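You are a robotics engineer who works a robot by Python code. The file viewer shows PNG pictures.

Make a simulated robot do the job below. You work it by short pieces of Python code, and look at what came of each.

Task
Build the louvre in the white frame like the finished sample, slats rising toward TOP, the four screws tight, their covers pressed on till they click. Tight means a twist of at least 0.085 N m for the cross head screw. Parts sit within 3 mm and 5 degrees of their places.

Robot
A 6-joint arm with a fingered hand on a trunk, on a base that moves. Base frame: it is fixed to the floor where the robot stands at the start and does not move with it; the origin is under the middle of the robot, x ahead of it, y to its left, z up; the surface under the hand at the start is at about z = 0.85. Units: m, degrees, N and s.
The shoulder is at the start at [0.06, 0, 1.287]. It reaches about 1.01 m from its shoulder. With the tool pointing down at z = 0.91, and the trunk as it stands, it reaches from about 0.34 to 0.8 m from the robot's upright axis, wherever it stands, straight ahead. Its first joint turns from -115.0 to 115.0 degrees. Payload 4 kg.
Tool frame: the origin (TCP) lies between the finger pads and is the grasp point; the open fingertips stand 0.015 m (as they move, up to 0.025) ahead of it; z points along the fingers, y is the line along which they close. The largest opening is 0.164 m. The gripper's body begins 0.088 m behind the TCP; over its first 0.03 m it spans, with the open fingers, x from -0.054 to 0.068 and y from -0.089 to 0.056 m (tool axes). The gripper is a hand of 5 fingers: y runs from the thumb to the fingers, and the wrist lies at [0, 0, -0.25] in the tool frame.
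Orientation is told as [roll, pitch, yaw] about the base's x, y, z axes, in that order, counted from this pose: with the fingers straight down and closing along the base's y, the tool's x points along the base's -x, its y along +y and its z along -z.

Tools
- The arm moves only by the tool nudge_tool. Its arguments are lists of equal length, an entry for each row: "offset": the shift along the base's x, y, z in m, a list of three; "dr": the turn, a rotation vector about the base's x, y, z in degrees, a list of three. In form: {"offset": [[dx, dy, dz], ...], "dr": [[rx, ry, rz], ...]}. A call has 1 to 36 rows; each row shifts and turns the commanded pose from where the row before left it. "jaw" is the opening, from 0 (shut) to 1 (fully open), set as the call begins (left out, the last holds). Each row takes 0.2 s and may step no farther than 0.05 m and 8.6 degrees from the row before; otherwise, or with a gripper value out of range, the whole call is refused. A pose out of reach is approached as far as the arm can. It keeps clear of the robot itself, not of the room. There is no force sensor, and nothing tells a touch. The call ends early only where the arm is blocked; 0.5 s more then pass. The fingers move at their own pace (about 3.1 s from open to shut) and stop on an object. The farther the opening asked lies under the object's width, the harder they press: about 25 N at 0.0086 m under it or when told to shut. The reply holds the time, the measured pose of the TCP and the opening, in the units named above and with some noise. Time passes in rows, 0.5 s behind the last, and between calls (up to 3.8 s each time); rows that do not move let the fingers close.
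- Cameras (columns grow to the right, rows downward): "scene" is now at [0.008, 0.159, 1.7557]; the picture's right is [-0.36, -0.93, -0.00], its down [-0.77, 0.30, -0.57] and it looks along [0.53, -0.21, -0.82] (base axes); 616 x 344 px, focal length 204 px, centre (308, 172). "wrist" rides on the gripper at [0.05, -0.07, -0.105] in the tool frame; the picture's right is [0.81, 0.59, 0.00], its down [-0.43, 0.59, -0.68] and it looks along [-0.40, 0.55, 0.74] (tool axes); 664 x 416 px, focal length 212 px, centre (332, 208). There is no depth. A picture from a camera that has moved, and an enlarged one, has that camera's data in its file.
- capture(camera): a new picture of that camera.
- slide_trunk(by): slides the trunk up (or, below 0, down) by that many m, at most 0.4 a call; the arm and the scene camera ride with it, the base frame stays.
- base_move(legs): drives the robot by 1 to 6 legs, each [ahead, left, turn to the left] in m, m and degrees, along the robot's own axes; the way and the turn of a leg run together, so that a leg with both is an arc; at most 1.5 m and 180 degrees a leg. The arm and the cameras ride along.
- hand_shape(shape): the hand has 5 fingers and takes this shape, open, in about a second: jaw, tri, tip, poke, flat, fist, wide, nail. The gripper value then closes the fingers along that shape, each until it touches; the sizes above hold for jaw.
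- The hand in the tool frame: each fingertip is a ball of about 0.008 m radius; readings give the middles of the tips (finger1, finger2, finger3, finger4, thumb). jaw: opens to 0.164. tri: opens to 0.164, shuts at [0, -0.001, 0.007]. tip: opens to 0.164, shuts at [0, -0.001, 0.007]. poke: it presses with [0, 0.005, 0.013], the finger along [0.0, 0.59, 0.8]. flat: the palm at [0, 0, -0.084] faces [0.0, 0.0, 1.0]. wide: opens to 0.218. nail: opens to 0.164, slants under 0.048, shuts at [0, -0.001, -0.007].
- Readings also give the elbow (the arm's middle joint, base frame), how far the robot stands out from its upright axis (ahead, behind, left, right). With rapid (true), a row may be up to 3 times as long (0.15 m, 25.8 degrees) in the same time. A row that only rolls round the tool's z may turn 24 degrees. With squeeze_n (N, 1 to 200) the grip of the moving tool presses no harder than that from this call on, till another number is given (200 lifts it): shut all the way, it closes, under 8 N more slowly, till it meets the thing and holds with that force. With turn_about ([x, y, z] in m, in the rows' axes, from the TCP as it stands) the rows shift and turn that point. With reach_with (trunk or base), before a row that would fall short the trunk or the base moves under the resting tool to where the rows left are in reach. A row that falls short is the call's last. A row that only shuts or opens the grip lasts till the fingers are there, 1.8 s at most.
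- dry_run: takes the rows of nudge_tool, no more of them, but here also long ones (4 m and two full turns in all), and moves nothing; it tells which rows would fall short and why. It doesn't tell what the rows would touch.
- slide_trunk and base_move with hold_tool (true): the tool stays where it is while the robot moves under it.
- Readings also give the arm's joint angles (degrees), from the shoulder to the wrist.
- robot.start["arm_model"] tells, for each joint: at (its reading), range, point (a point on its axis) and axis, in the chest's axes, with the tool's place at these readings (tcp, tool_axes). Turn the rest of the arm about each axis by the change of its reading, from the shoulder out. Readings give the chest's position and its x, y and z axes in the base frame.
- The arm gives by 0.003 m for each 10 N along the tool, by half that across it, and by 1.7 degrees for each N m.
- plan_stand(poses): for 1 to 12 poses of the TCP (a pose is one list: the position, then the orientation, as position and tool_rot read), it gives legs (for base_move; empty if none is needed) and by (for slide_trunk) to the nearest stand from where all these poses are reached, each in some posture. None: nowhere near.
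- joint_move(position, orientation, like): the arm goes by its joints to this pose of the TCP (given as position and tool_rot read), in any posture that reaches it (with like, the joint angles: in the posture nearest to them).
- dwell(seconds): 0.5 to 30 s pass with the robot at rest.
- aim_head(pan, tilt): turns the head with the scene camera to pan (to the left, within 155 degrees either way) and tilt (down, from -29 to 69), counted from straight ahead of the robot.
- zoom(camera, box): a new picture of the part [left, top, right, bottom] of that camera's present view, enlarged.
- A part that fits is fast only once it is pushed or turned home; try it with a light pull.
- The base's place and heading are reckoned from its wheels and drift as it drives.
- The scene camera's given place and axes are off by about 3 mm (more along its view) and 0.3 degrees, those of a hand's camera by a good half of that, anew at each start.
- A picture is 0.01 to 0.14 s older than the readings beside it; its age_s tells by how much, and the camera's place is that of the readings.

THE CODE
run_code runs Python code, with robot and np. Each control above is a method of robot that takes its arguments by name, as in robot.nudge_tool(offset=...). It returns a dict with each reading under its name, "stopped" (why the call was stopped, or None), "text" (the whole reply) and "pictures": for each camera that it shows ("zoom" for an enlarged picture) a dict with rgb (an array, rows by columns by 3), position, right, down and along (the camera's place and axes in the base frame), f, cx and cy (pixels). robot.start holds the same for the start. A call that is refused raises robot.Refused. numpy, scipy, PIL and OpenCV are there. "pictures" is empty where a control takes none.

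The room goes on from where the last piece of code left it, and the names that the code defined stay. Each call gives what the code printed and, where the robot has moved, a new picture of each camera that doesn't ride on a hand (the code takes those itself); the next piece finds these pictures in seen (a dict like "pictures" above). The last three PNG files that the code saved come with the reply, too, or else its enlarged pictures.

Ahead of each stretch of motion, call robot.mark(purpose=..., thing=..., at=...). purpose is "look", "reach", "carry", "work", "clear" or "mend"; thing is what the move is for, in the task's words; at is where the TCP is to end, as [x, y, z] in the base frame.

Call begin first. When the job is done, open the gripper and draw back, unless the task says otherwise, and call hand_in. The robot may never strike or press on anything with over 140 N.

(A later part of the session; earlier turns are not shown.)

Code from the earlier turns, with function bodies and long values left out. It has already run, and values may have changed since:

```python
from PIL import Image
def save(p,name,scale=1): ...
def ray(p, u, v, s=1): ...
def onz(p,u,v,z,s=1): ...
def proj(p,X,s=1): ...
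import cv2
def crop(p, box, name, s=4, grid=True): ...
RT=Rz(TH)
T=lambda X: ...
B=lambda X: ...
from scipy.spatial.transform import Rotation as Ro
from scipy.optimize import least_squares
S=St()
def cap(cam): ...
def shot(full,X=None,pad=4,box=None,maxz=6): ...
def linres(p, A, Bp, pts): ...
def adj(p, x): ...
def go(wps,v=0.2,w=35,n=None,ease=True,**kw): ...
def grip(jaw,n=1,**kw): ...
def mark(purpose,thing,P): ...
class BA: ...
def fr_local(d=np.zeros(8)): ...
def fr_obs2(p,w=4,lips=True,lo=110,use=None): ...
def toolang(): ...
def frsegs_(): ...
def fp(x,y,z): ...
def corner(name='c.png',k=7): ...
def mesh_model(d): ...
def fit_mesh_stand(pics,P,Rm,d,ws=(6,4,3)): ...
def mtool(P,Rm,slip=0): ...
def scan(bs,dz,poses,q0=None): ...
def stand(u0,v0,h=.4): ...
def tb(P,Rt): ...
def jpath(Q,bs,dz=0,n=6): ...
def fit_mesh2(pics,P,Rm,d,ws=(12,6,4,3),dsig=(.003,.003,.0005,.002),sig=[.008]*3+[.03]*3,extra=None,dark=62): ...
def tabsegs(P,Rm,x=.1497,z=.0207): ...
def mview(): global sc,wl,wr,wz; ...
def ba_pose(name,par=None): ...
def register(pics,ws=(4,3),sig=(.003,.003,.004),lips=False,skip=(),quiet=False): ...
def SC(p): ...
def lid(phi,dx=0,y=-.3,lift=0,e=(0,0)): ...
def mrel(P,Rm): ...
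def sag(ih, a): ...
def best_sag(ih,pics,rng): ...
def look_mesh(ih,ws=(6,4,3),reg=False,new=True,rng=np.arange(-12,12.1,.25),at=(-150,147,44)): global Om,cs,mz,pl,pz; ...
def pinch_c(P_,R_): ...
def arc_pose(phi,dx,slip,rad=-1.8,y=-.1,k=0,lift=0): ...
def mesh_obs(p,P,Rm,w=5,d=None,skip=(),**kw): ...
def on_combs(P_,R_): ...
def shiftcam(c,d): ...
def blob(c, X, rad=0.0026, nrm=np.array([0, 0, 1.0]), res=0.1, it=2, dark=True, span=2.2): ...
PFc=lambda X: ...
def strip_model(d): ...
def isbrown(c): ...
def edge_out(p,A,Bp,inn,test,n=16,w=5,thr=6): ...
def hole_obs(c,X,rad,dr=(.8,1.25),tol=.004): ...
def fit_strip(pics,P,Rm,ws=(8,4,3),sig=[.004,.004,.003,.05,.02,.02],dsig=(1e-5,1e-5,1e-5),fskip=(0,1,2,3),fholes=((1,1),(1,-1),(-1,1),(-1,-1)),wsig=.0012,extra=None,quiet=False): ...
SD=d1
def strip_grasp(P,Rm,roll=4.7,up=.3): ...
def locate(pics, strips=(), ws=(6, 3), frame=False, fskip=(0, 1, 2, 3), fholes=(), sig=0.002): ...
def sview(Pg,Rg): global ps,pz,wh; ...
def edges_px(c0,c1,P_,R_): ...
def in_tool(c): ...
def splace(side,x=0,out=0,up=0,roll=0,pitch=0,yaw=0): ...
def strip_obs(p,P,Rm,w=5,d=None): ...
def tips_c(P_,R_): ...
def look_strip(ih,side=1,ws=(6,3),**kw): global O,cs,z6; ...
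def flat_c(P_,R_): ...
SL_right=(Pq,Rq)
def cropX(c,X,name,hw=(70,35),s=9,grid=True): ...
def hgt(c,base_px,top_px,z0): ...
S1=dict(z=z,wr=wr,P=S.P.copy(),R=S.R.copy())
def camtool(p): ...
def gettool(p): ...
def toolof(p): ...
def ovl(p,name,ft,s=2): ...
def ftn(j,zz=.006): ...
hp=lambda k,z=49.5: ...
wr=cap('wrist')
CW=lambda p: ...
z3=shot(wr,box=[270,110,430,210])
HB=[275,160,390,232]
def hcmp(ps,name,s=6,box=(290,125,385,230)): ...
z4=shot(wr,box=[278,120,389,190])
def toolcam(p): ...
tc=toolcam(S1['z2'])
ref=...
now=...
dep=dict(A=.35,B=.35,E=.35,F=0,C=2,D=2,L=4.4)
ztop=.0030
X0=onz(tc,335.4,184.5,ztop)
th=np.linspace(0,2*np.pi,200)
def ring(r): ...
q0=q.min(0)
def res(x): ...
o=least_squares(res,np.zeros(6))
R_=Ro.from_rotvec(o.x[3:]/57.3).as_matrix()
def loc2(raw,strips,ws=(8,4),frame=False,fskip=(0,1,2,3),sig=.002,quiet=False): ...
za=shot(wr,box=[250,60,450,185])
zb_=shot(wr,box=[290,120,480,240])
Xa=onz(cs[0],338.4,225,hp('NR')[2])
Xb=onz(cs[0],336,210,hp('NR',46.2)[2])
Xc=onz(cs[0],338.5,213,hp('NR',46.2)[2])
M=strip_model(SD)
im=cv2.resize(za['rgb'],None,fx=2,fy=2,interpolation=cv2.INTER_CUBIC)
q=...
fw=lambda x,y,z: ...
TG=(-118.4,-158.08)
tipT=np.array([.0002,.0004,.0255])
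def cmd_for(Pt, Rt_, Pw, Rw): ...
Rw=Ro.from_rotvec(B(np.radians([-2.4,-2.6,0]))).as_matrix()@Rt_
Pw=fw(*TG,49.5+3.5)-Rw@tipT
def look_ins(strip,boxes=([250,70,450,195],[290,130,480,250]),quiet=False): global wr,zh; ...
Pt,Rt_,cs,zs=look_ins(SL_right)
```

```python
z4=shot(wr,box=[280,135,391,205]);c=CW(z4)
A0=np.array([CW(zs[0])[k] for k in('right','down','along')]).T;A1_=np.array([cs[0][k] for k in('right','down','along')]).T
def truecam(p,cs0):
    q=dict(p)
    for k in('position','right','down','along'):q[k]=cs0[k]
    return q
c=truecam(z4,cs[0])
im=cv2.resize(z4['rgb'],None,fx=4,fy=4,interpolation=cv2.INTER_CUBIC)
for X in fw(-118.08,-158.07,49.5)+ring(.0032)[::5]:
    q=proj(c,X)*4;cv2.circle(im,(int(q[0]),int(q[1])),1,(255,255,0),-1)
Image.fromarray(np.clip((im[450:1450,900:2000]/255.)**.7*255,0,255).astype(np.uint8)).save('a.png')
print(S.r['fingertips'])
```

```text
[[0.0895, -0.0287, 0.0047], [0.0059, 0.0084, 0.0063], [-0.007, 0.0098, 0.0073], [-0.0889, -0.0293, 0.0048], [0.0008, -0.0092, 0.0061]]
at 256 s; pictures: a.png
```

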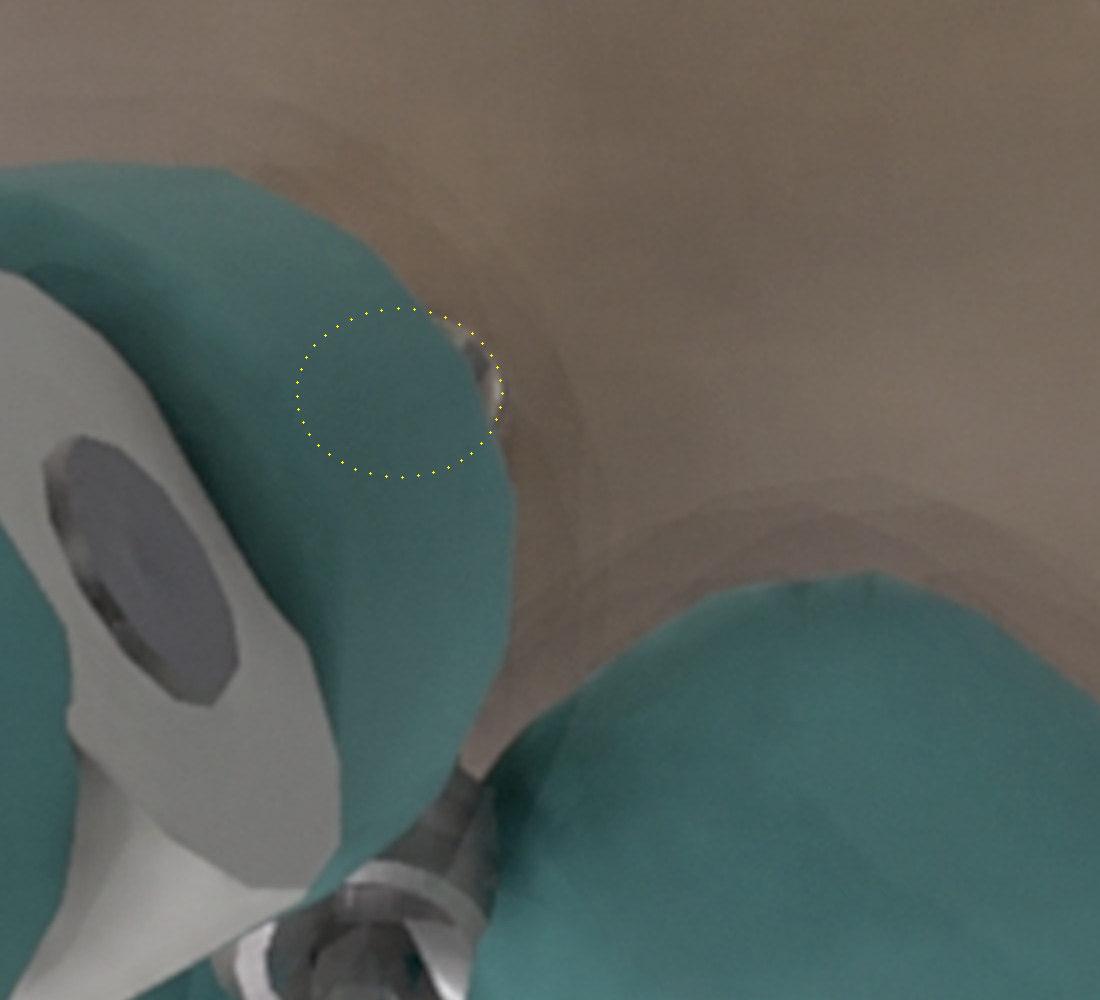

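```python
def hbig(p,name,box=(295,135,375,225),s=11):
    crop(p,box,'t.png',s);a=np.array(Image.open('t.png'));Image.fromarray(np.clip((a/255.)**.7*330-40,0,255).astype(np.uint8)).save(name)
def avgshot(box,n=4):
    ps=[shot(cap('wrist'),box=box) for i in range(n)];p=dict(ps[0]);p['rgb']=np.mean([q['rgb'] for q in ps],0).round().astype(np.uint8);print('diff',[float(np.abs(q['rgb'].astype(float)-p['rgb']).mean().round(2)) for q in ps]);return p
zh=avgshot(HB);hbig(zh,'a.png')
```

```text
diff [6.47, 4.5, 0.49, 1.93]
at 256 s; pictures: t.png, a.png
```

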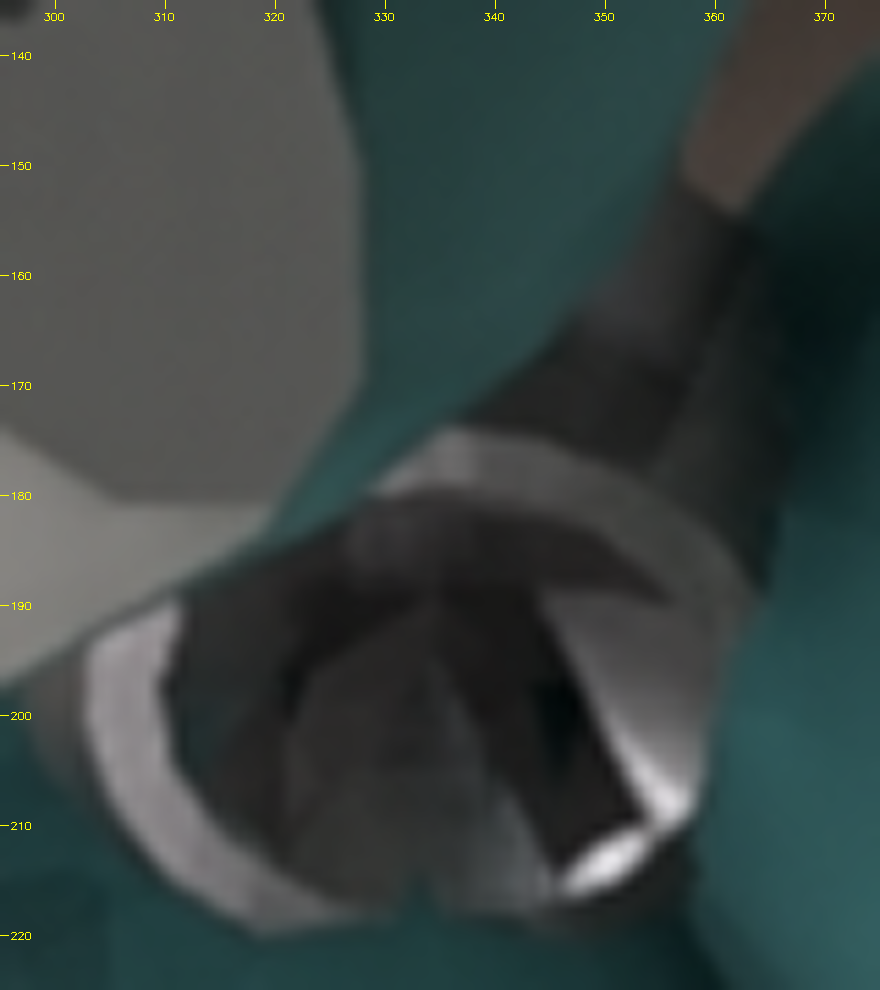

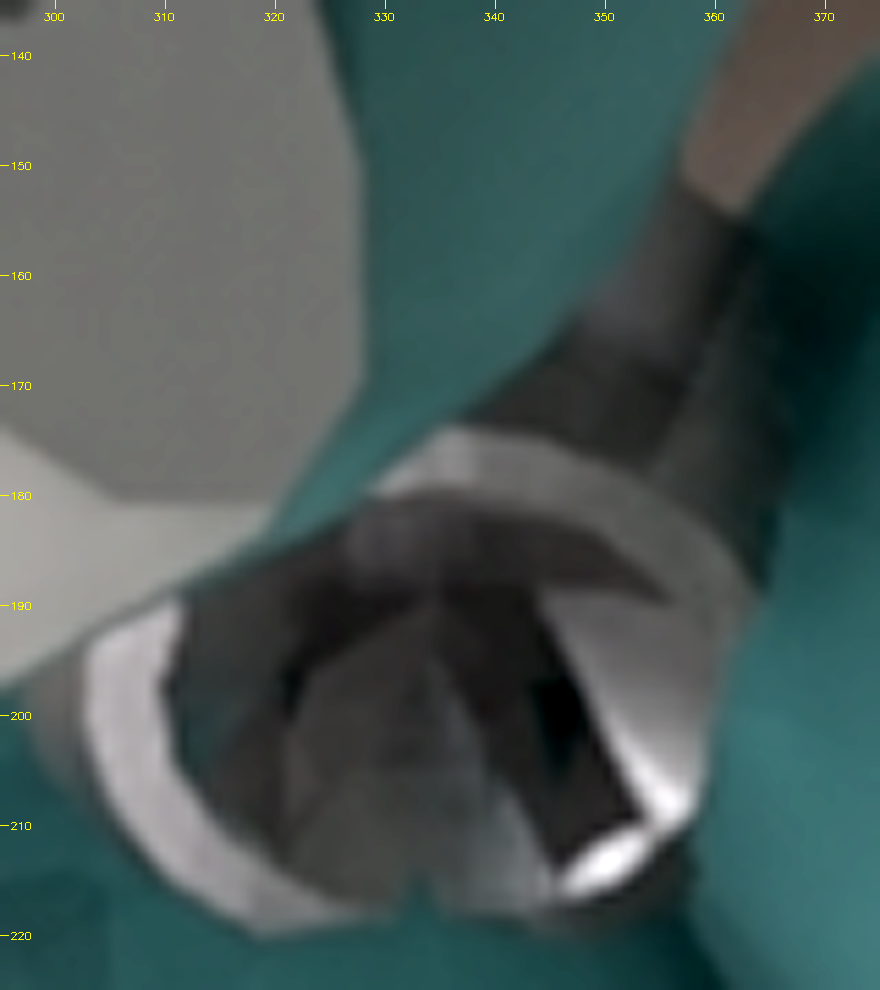

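```python
S1['z7']=zh
tipT=np.array([-.0002,.0008,.0255])
Rw=Ro.from_rotvec(B(np.radians([1.2,1.3,0]))).as_matrix()@Rt_
Pw=fw(*TG,47.4)-Rw@tipT
print(PFc(Pt+Rt_@tipT),PFc(Pw))
go([cmd_for(Pt,Rt_,Pw,Rw)],v=.012)
Pt,Rt_,cs,zs=look_ins(SL_right);S1['z8']=zh
hcmp([S1['z7'],zh],'b.png',s=7,box=(295,130,375,230));save(zs[0],'a.png',2);print(S.r['fingertips'])
```

```text
[-118.9  -158.41   53.44] [-119.77 -157.28   72.86]
t 257.6 stopped None | TCP(table) [ 0.5087 -0.1918  0.9229] cmd-meas mm [2.8 2.2 1.5] rot err [-0.3  -0.1   0.23] w 0.0055 q [  6.  33.   0. 137.  -8.   9.  11.] chest z 1.2865
  n [[4, 10, 11], [10, 14], [5, 5]] res [[0.0, -0.1, -0.0], [0.1, -0.0], [0.0, 2.3]]
  true TCP [ 0.5085 -0.1912  0.9223] true-pic [ 0.8  0.5 -0.8] true-cmd [-2.9 -1.6 -2.1] sd [0.28 0.33 0.27 1.85 1.72 1.34] rot-cmd [ 0.34 -0.01 -0.06]
  tip [-118.24 -157.97   46.64] TCP [-119.68 -157.22   72.1 ]
[[0.0895, -0.0287, 0.0047], [0.0072, 0.0086, 0.0058], [-0.0075, 0.0089, 0.0059], [-0.0889, -0.0293, 0.0048], [0.0008, -0.0092, 0.0061]]
at 258 s; pictures: scene, t.png, b.png, a.png
```

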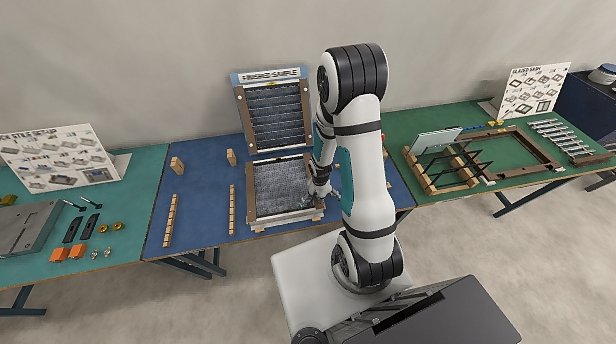

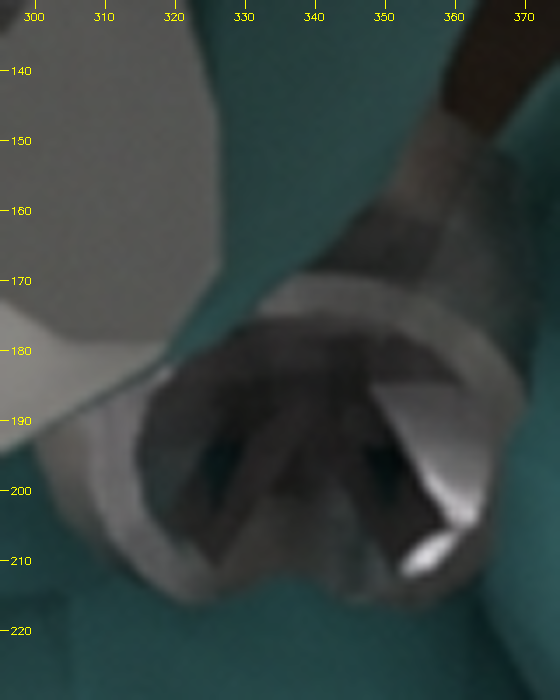

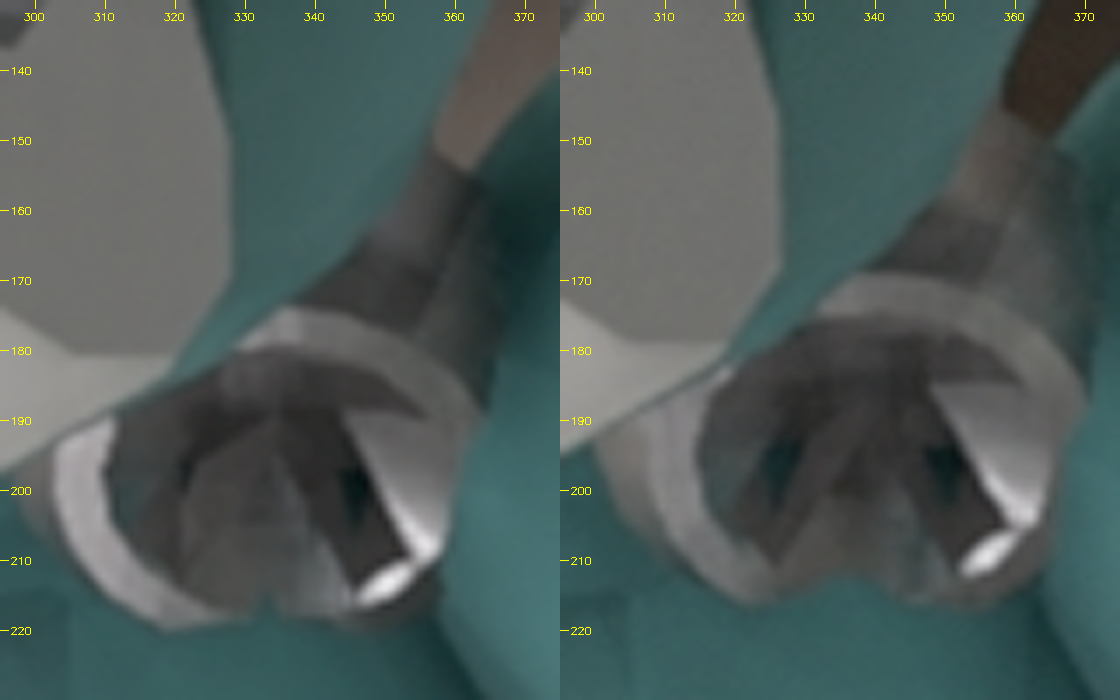

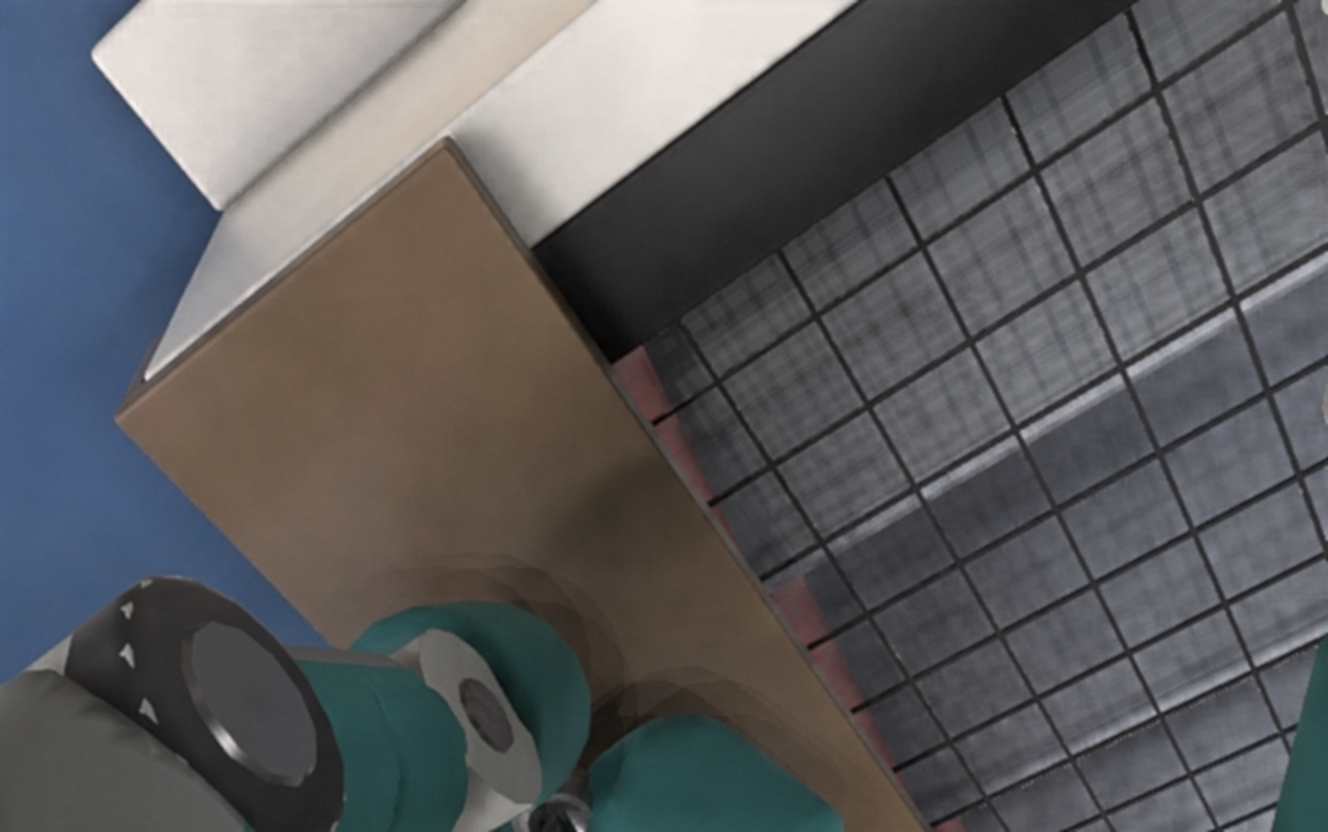

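```python
tipT=np.array([0.0002,.0006,.0255])
Rw=Ro.from_rotvec(B(np.radians([.6,.6,0]))).as_matrix()@Rt_
Pw=fw(*TG,42.0)-Rw@tipT
print(PFc(Pt+Rt_@tipT),PFc(Pw))
go([cmd_for(Pt,Rt_,Pw,Rw)],v=.012)
Pt,Rt_,cs,zs=look_ins(SL_right);S1['z9']=zh
hcmp([S1['z8'],zh],'b.png',s=7,box=(295,130,375,230));save(zs[0],'a.png',2);print(S.r['fingertips'])
```

```text
[-118.45 -157.57   46.63] [-119.36 -157.99   67.49]
t 258.8 stopped None | TCP(table) [ 0.5096 -0.1923  0.9185] cmd-meas mm [2.2 2.  1.3] rot err [-0.2   0.    0.04] w 0.0053 q [  7.  34.   0. 136.  -4.  10.   7.] chest z 1.2865
  n [[4, 8, 12], [9, 11], [4, 4]] res [[0.1, 1.4, -0.0], [0.1, -0.0], [-0.4, 0.9]]
  true TCP [ 0.5093 -0.1922  0.9181] true-pic [ 0.3  0.3 -0. ] true-cmd [-2.4 -1.9 -1.7] sd [0.28 0.33 0.3  1.86 1.74 1.36] rot-cmd [ 0.23 -0.1  -0.03]
  tip [-117.88 -158.36   42.42] TCP [-118.89 -158.22   67.91]
[[0.0895, -0.0287, 0.0047], [0.0072, 0.0086, 0.0058], [-0.0071, 0.0084, 0.0065], [-0.0889, -0.0293, 0.0048], [0.0008, -0.0092, 0.0061]]
at 259 s; pictures: scene, t.png, b.png, a.png
```

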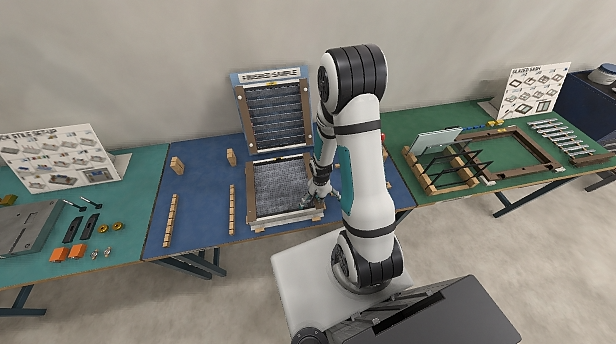

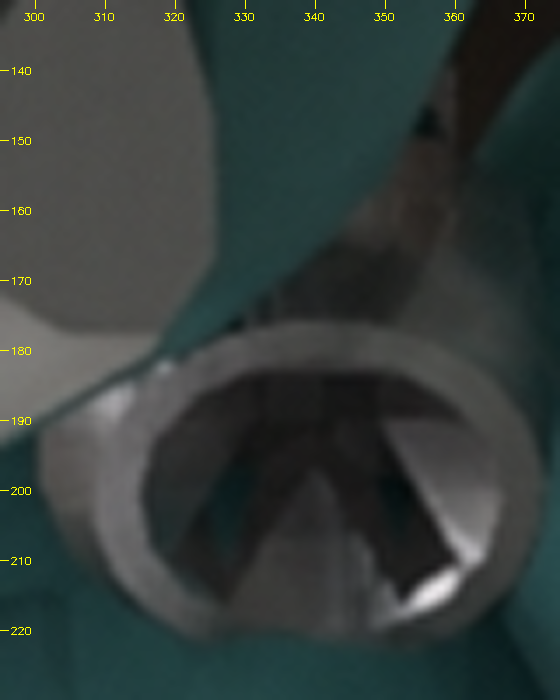

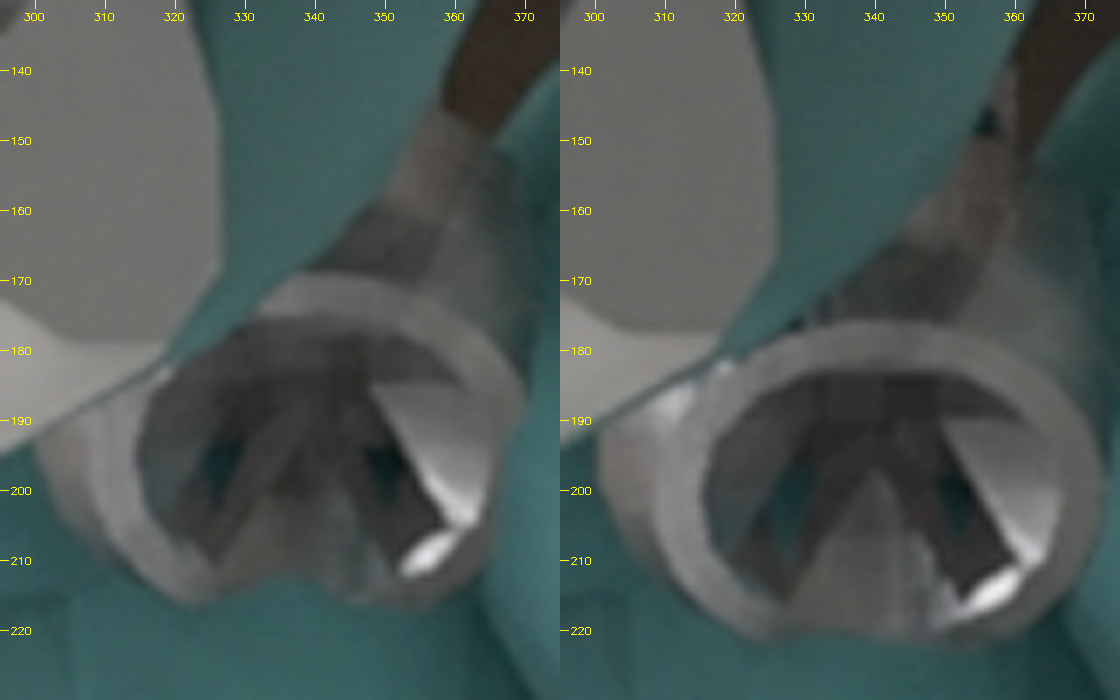

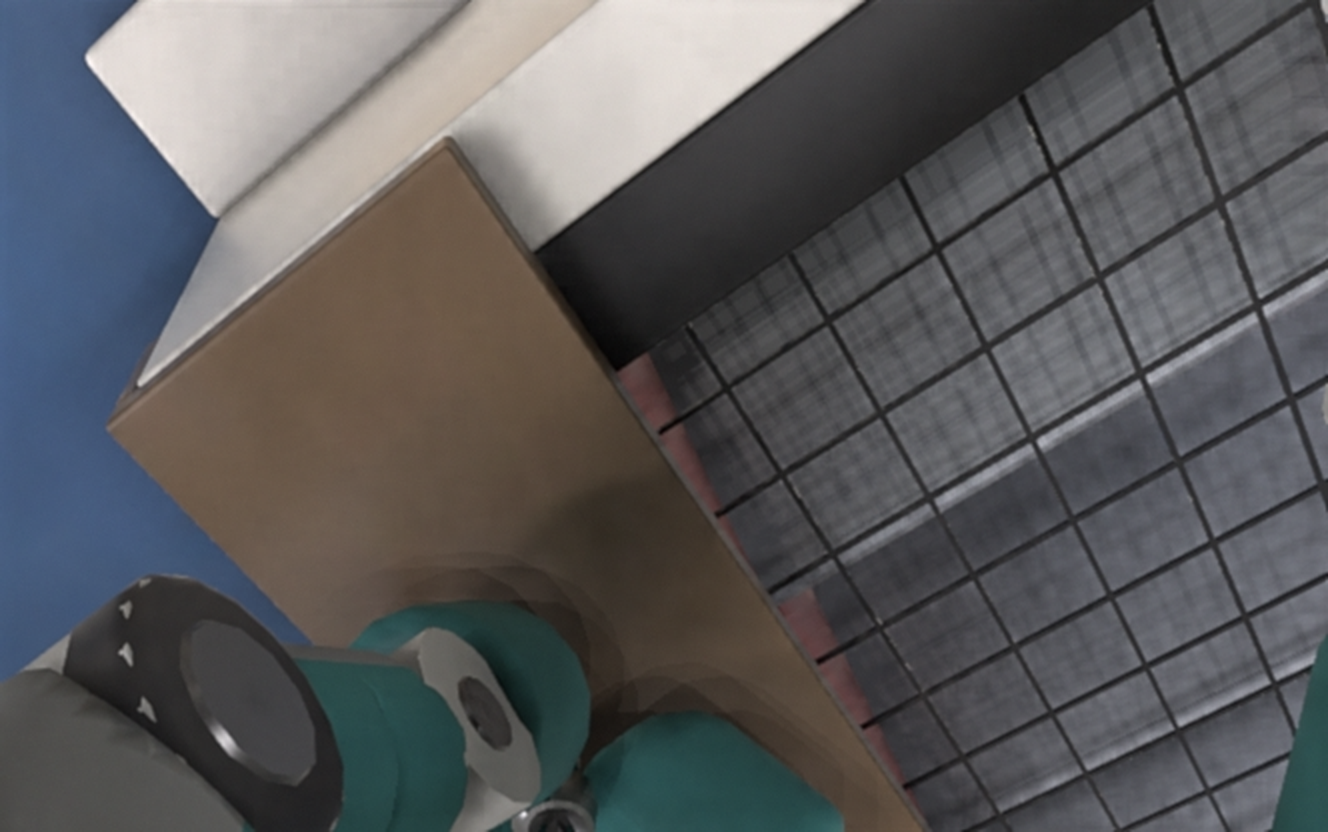

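```python
mark('clear','first screw',T(S.P)+[0,0,.035])
grip(.10,n=2)
Pt,Rt_,cs,zs=look_ins(SL_right);S1['z10']=zh
save(zh,'a.png',2)
hcmp([S1['z2'],zh],'b.png',s=6,box=(285,85,385,230))
```

```text
t 260.5 stopped None | TCP(table) [ 0.5095 -0.1924  0.9185] cmd-meas mm [2.3 2.  1.3] rot err [-0.2   0.1   0.04] w 0.0167 q [  7.  34.   0. 136.  -5.  10.   8.] chest z 1.2865
  n [[7, 11], [8, 5], [4, 5]] res [[-1.0, 0.0], [0.3, -1.2], [-0.2, 0.2]]
  true TCP [ 0.5093 -0.1925  0.9176] true-pic [ 0.4  0.  -0.7] true-cmd [-2.5 -2.1 -2.2] sd [0.29 0.37 0.34 1.92 1.87 1.68] rot-cmd [ 0.22 -0.11 -0.  ]
  tip [-117.89 -158.63   41.84] TCP [-118.9  -158.49   67.33]
at 261 s; pictures: scene, a.png, t.png, b.png
```

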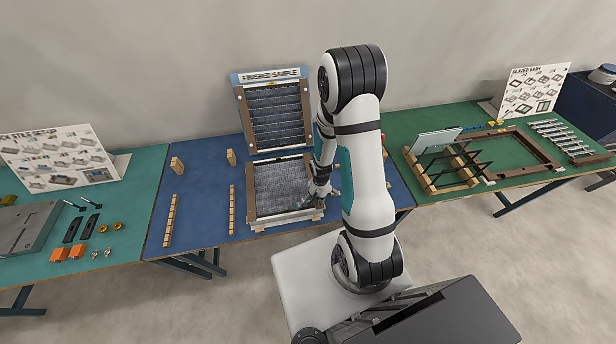

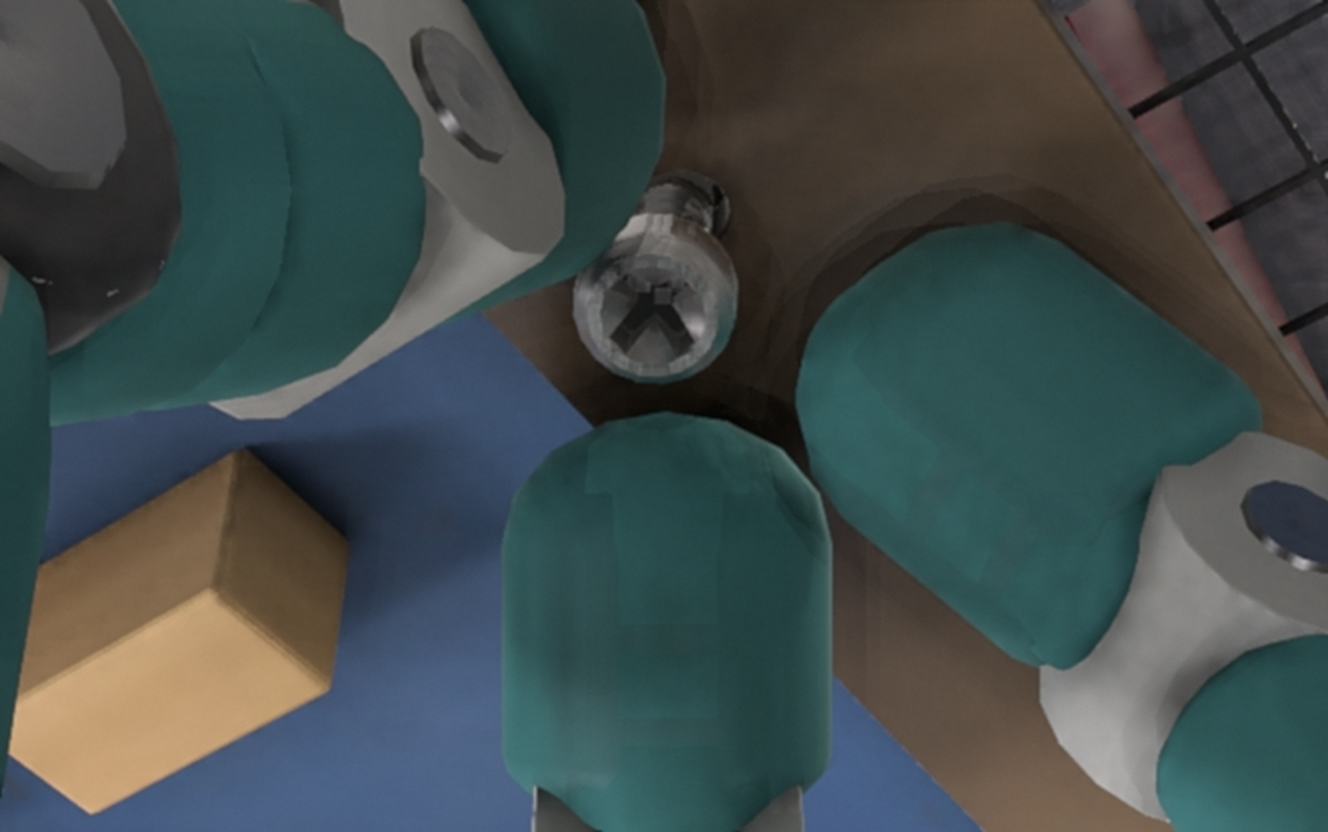

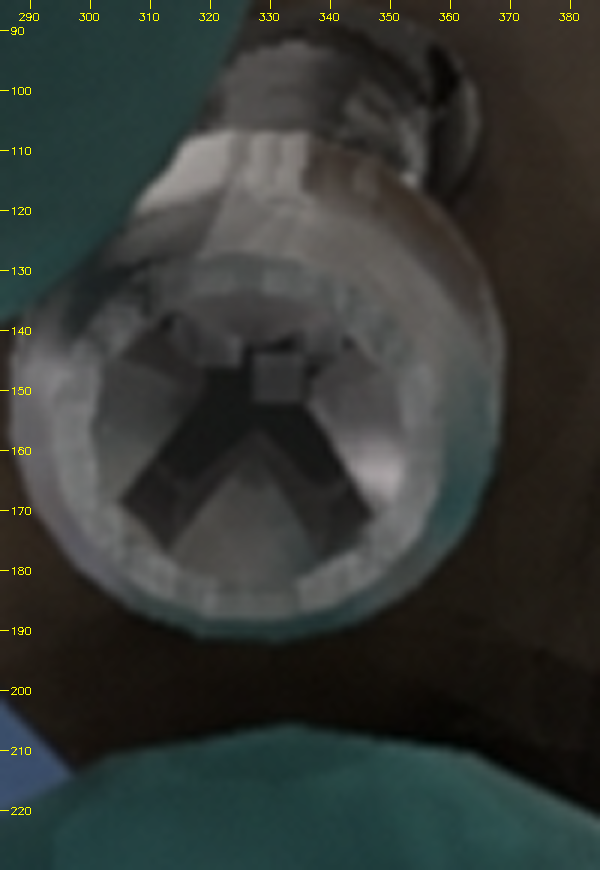

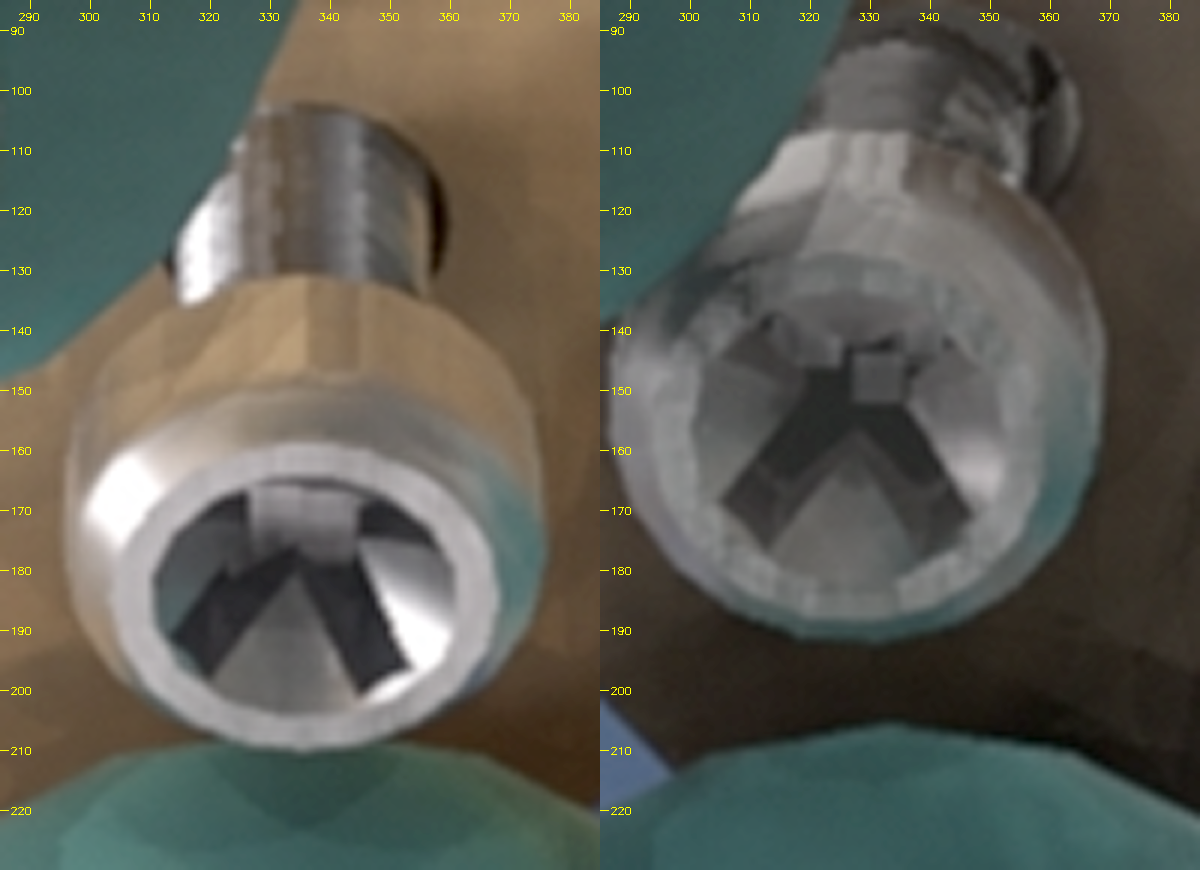

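```python
mark('mend','first screw',T(S.P))
grip(0,n=3,squeeze_n=8)
Pt,Rt_,cs,zs=look_ins(SL_right);S1['z11']=zh
hcmp([S1['z9'],zh],'b.png',s=7,box=(295,130,375,230));print(S.r['text'])
```

```text
t 262.0 stopped None | TCP(table) [ 0.5094 -0.1924  0.9184] cmd-meas mm [2.4 2.  1.4] rot err [-0.2   0.1   0.04] w 0.0 q [  7.  34.   0. 136.  -5.  10.   8.] chest z 1.2865
  n [[5, 10], [10, 15], [5, 5]] res [[-0.0, 0.0], [0.1, -0.1], [-0.1, 2.4]]
  true TCP [ 0.5092 -0.1921  0.918 ] true-pic [ 0.3  0.4 -0.1] true-cmd [-2.6 -1.8 -1.8] sd [0.3  0.33 0.33 1.86 1.79 1.38] rot-cmd [ 0.22 -0.12 -0.  ]
  tip [-118.01 -158.27   42.31] TCP [-119.02 -158.13   67.8 ]
clock: 262.0
position: [0.4709, -0.2734, 0.9184]
tool_rot: [0.9, -0.8, -99.5]
gripper_width: 0.0
shape: tri
fingertips: [[0.1031, -0.0334, -0.0024], [0.0056, 0.0068, 0.0072], [-0.0064, 0.0065, 0.0066], [-0.1049, -0.0333, -0.004], [0.0005, -0.0034, 0.0049]]
joint angles: [6.8, 33.5, 0.0, 136.1, -4.6, 9.6, 7.5]
elbow: [0.3572, -0.2571, 1.5634]
joints allow a turn about the tool's z of: [160.0, -180.0]
trunk travel left (down, up): [-0.815, 0.175]
robot x, y, heading: [0.0703, -0.2336, 0.5]
stands out: [0.457, 0.347, 0.32, 0.318]
chest position: [0.0713, -0.2314, 1.2865]
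chest axes: [[1.0, 0.0057, -0.0012], [-0.0057, 1.0, -0.0007], [0.0012, 0.0007, 1.0]]
head pan, tilt: [-21.1, 55.2]
at 262 s; pictures: scene, t.png, b.png
```

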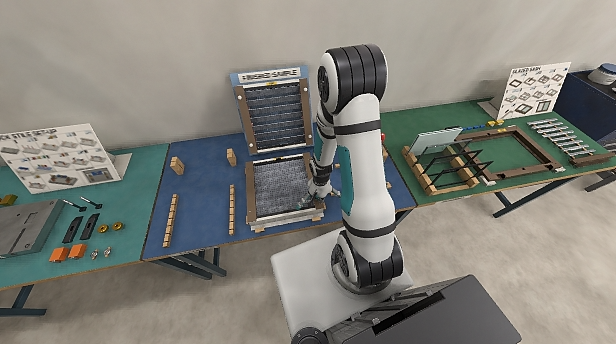

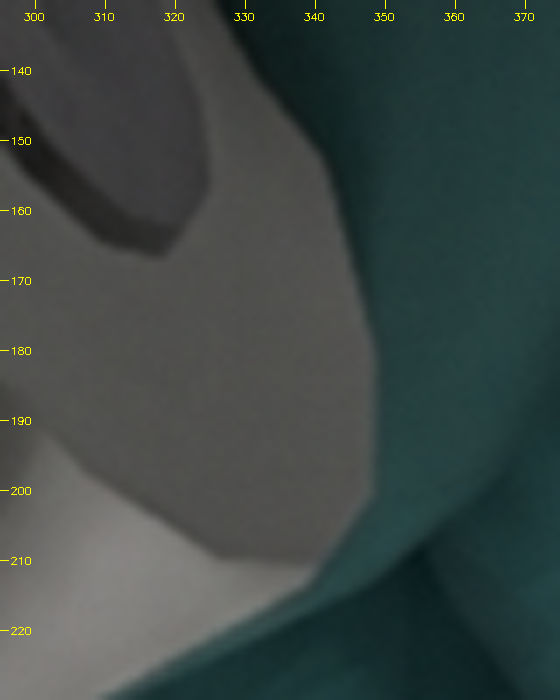

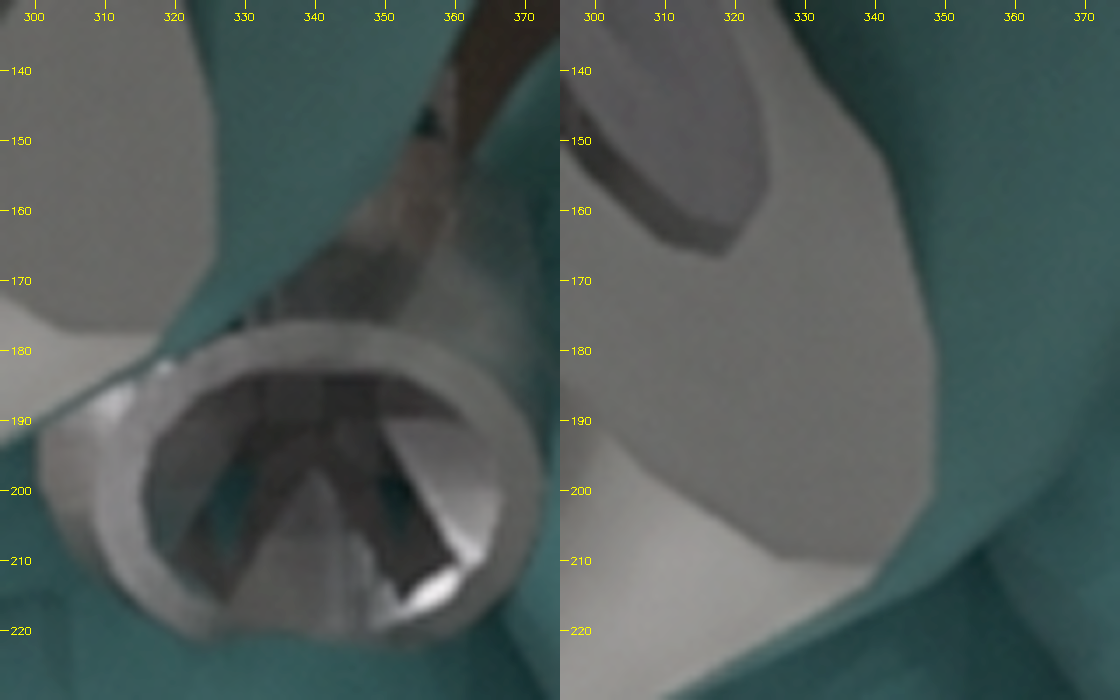

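```python
save(wr,'wr.png',2);z3=shot(wr,box=[250,130,420,236]);save(z3,'a.png',2)
sc=cap('scene');sz=shot(sc,S.P,pad=10);c=SC(sz);cropX(c,S.P+[0,0,-.015],'b.png',hw=(80,60),s=7)
```

```text
at 262 s; pictures: wr.png, a.png, b.png
```

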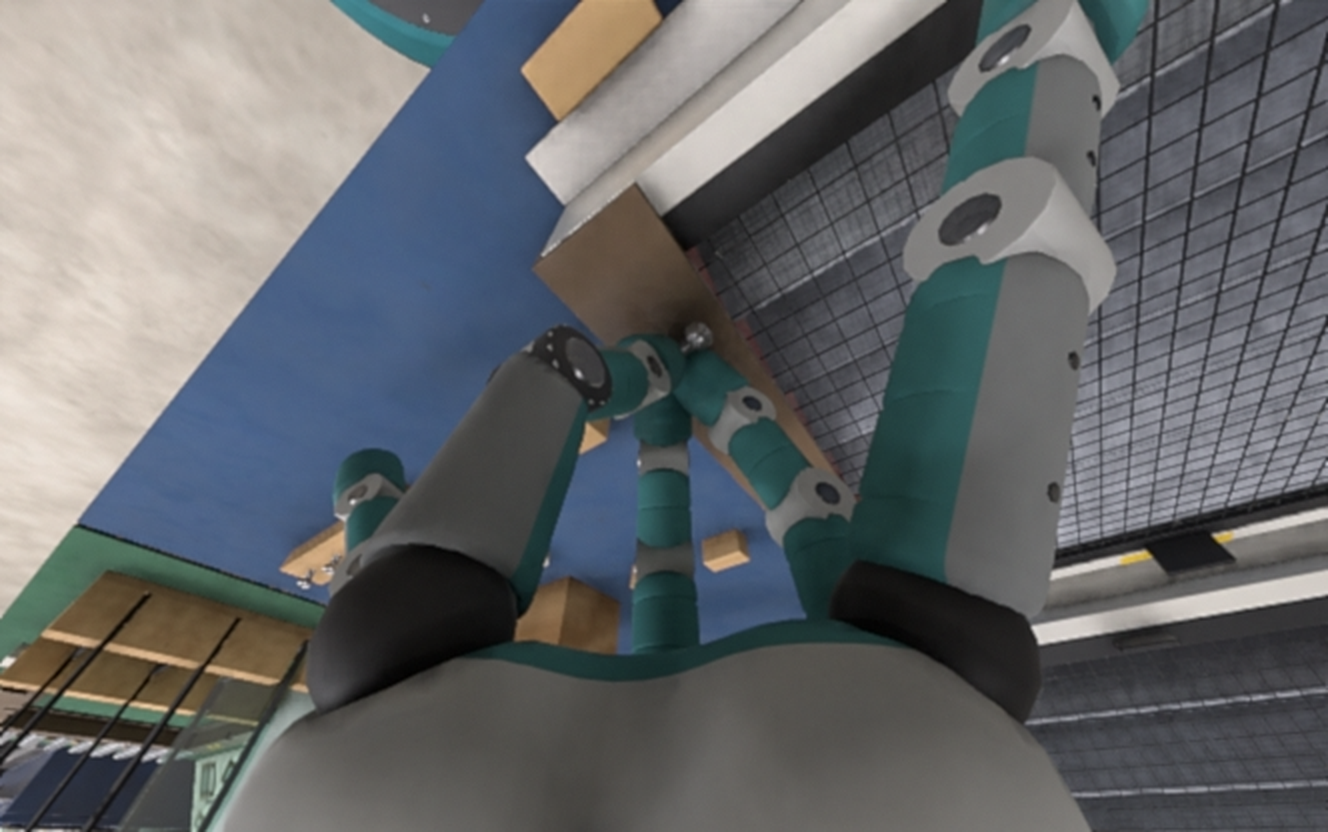

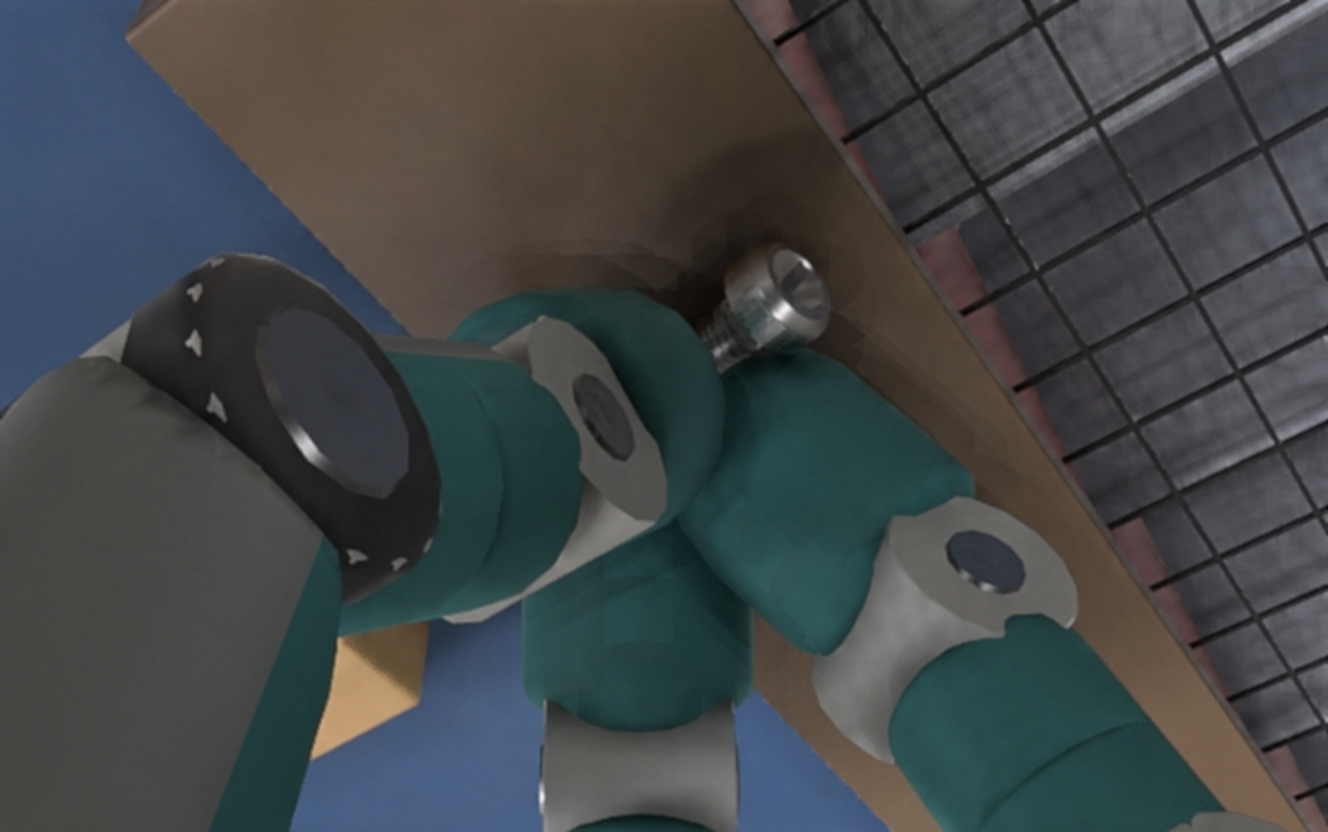

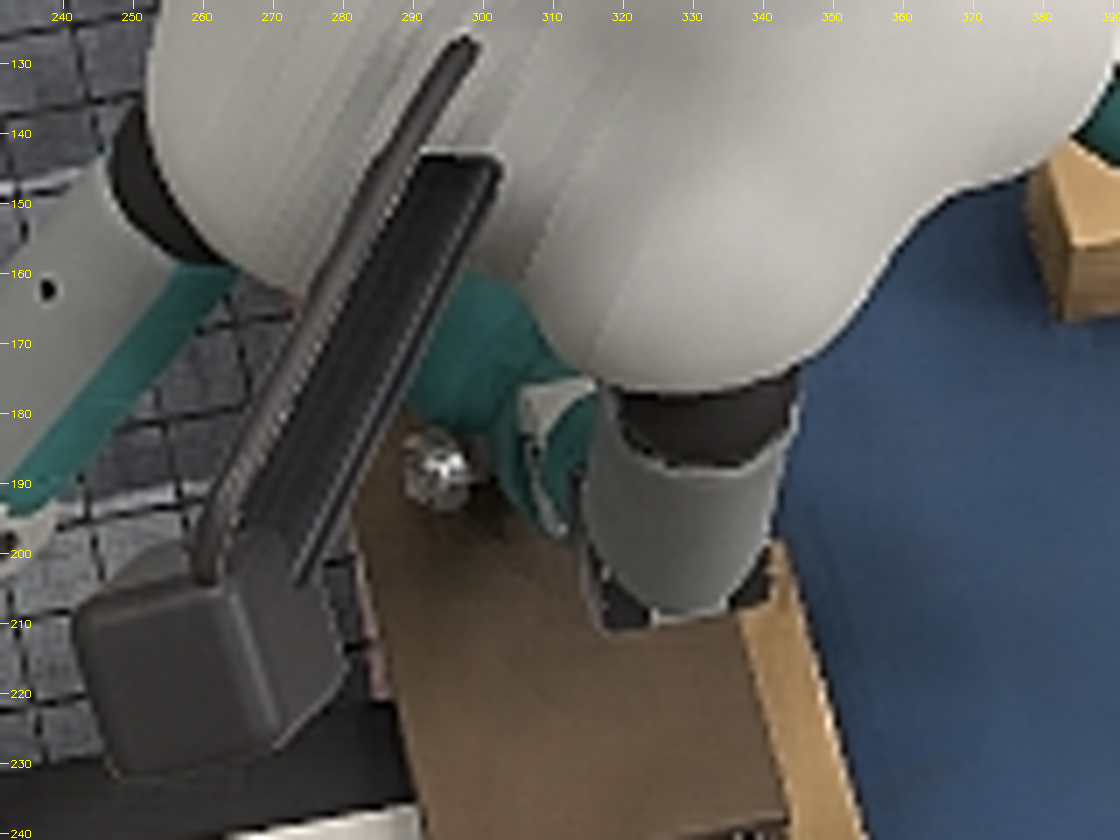

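```python
z4=shot(wr,box=[290,135,401,205]);c4=truecam(z4,cs[0]);crop(z4,(270,130,450,300),'a.png',6)
sz2=shot(sc,fw(-119,-158,50),pad=10);csz=SC(sz2)
print(proj(c4,fw(-118.1,-158.1,49.5)),proj(csz,fw(-118.1,-158.1,49.5)),proj(csz,Pt))
```

```text
[261.9509 258.0424] [311.9837 171.2687] [313.2446 161.2874]
at 262 s; pictures: a.png
```

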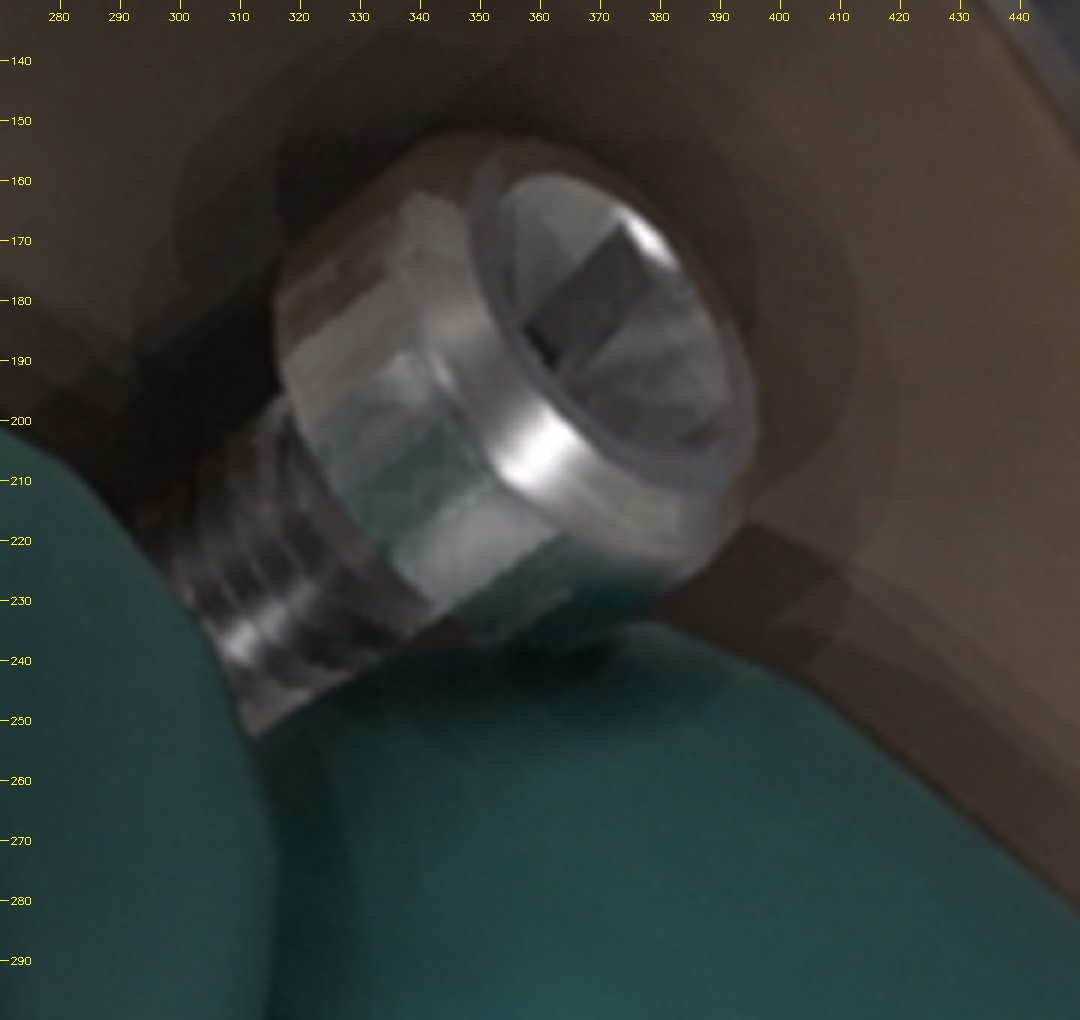

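```python
o_,d_=ray(c4,372.3,183.8);e=c4['right']*.83-c4['down']*.56;e-=d_*(e@d_);e/=np.linalg.norm(e)
ax=-d_*np.cos(np.radians(58))+e*np.sin(np.radians(58));print('axis (frame)',S.FRm.T@ax,np.degrees(np.arccos(ax[2])))
for zt in (55,57,59,61):
    X=onz(c4,372.3,183.8,fw(0,0,zt)[2]);print(PFc(X),'ring px',(.0072/((X-c4['position'])@c4['along'])*c4['f']).round(1),'tip',PFc(X-ax*.0205),'scene px of head mid',proj(c,X-ax*.002).round(1))
print(proj(c,Pt),proj(c,fw(-118.1,-158.1,49.5)))
```

```text
axis (frame) [-0.2044  0.9476  0.2453] 75.80069973458485
[-122.4  -140.58   55.  ] ring px 67.1 tip [-118.21 -160.01   49.97] scene px of head mid [292.1 187.6]
[-123.56 -140.02   57.  ] ring px 68.3 tip [-119.37 -159.45   51.97] scene px of head mid [291.8 187.9]
[-124.73 -139.46   59.  ] ring px 69.5 tip [-120.54 -158.89   53.97] scene px of head mid [291.5 188.2]
[-125.89 -138.9    61.  ] ring px 70.8 tip [-121.7  -158.32   55.97] scene px of head mid [291.2 188.5]
[311.6853 172.6515] [310.4256 182.6238]
at 262 s; pictures: none, as the robot has not moved
```

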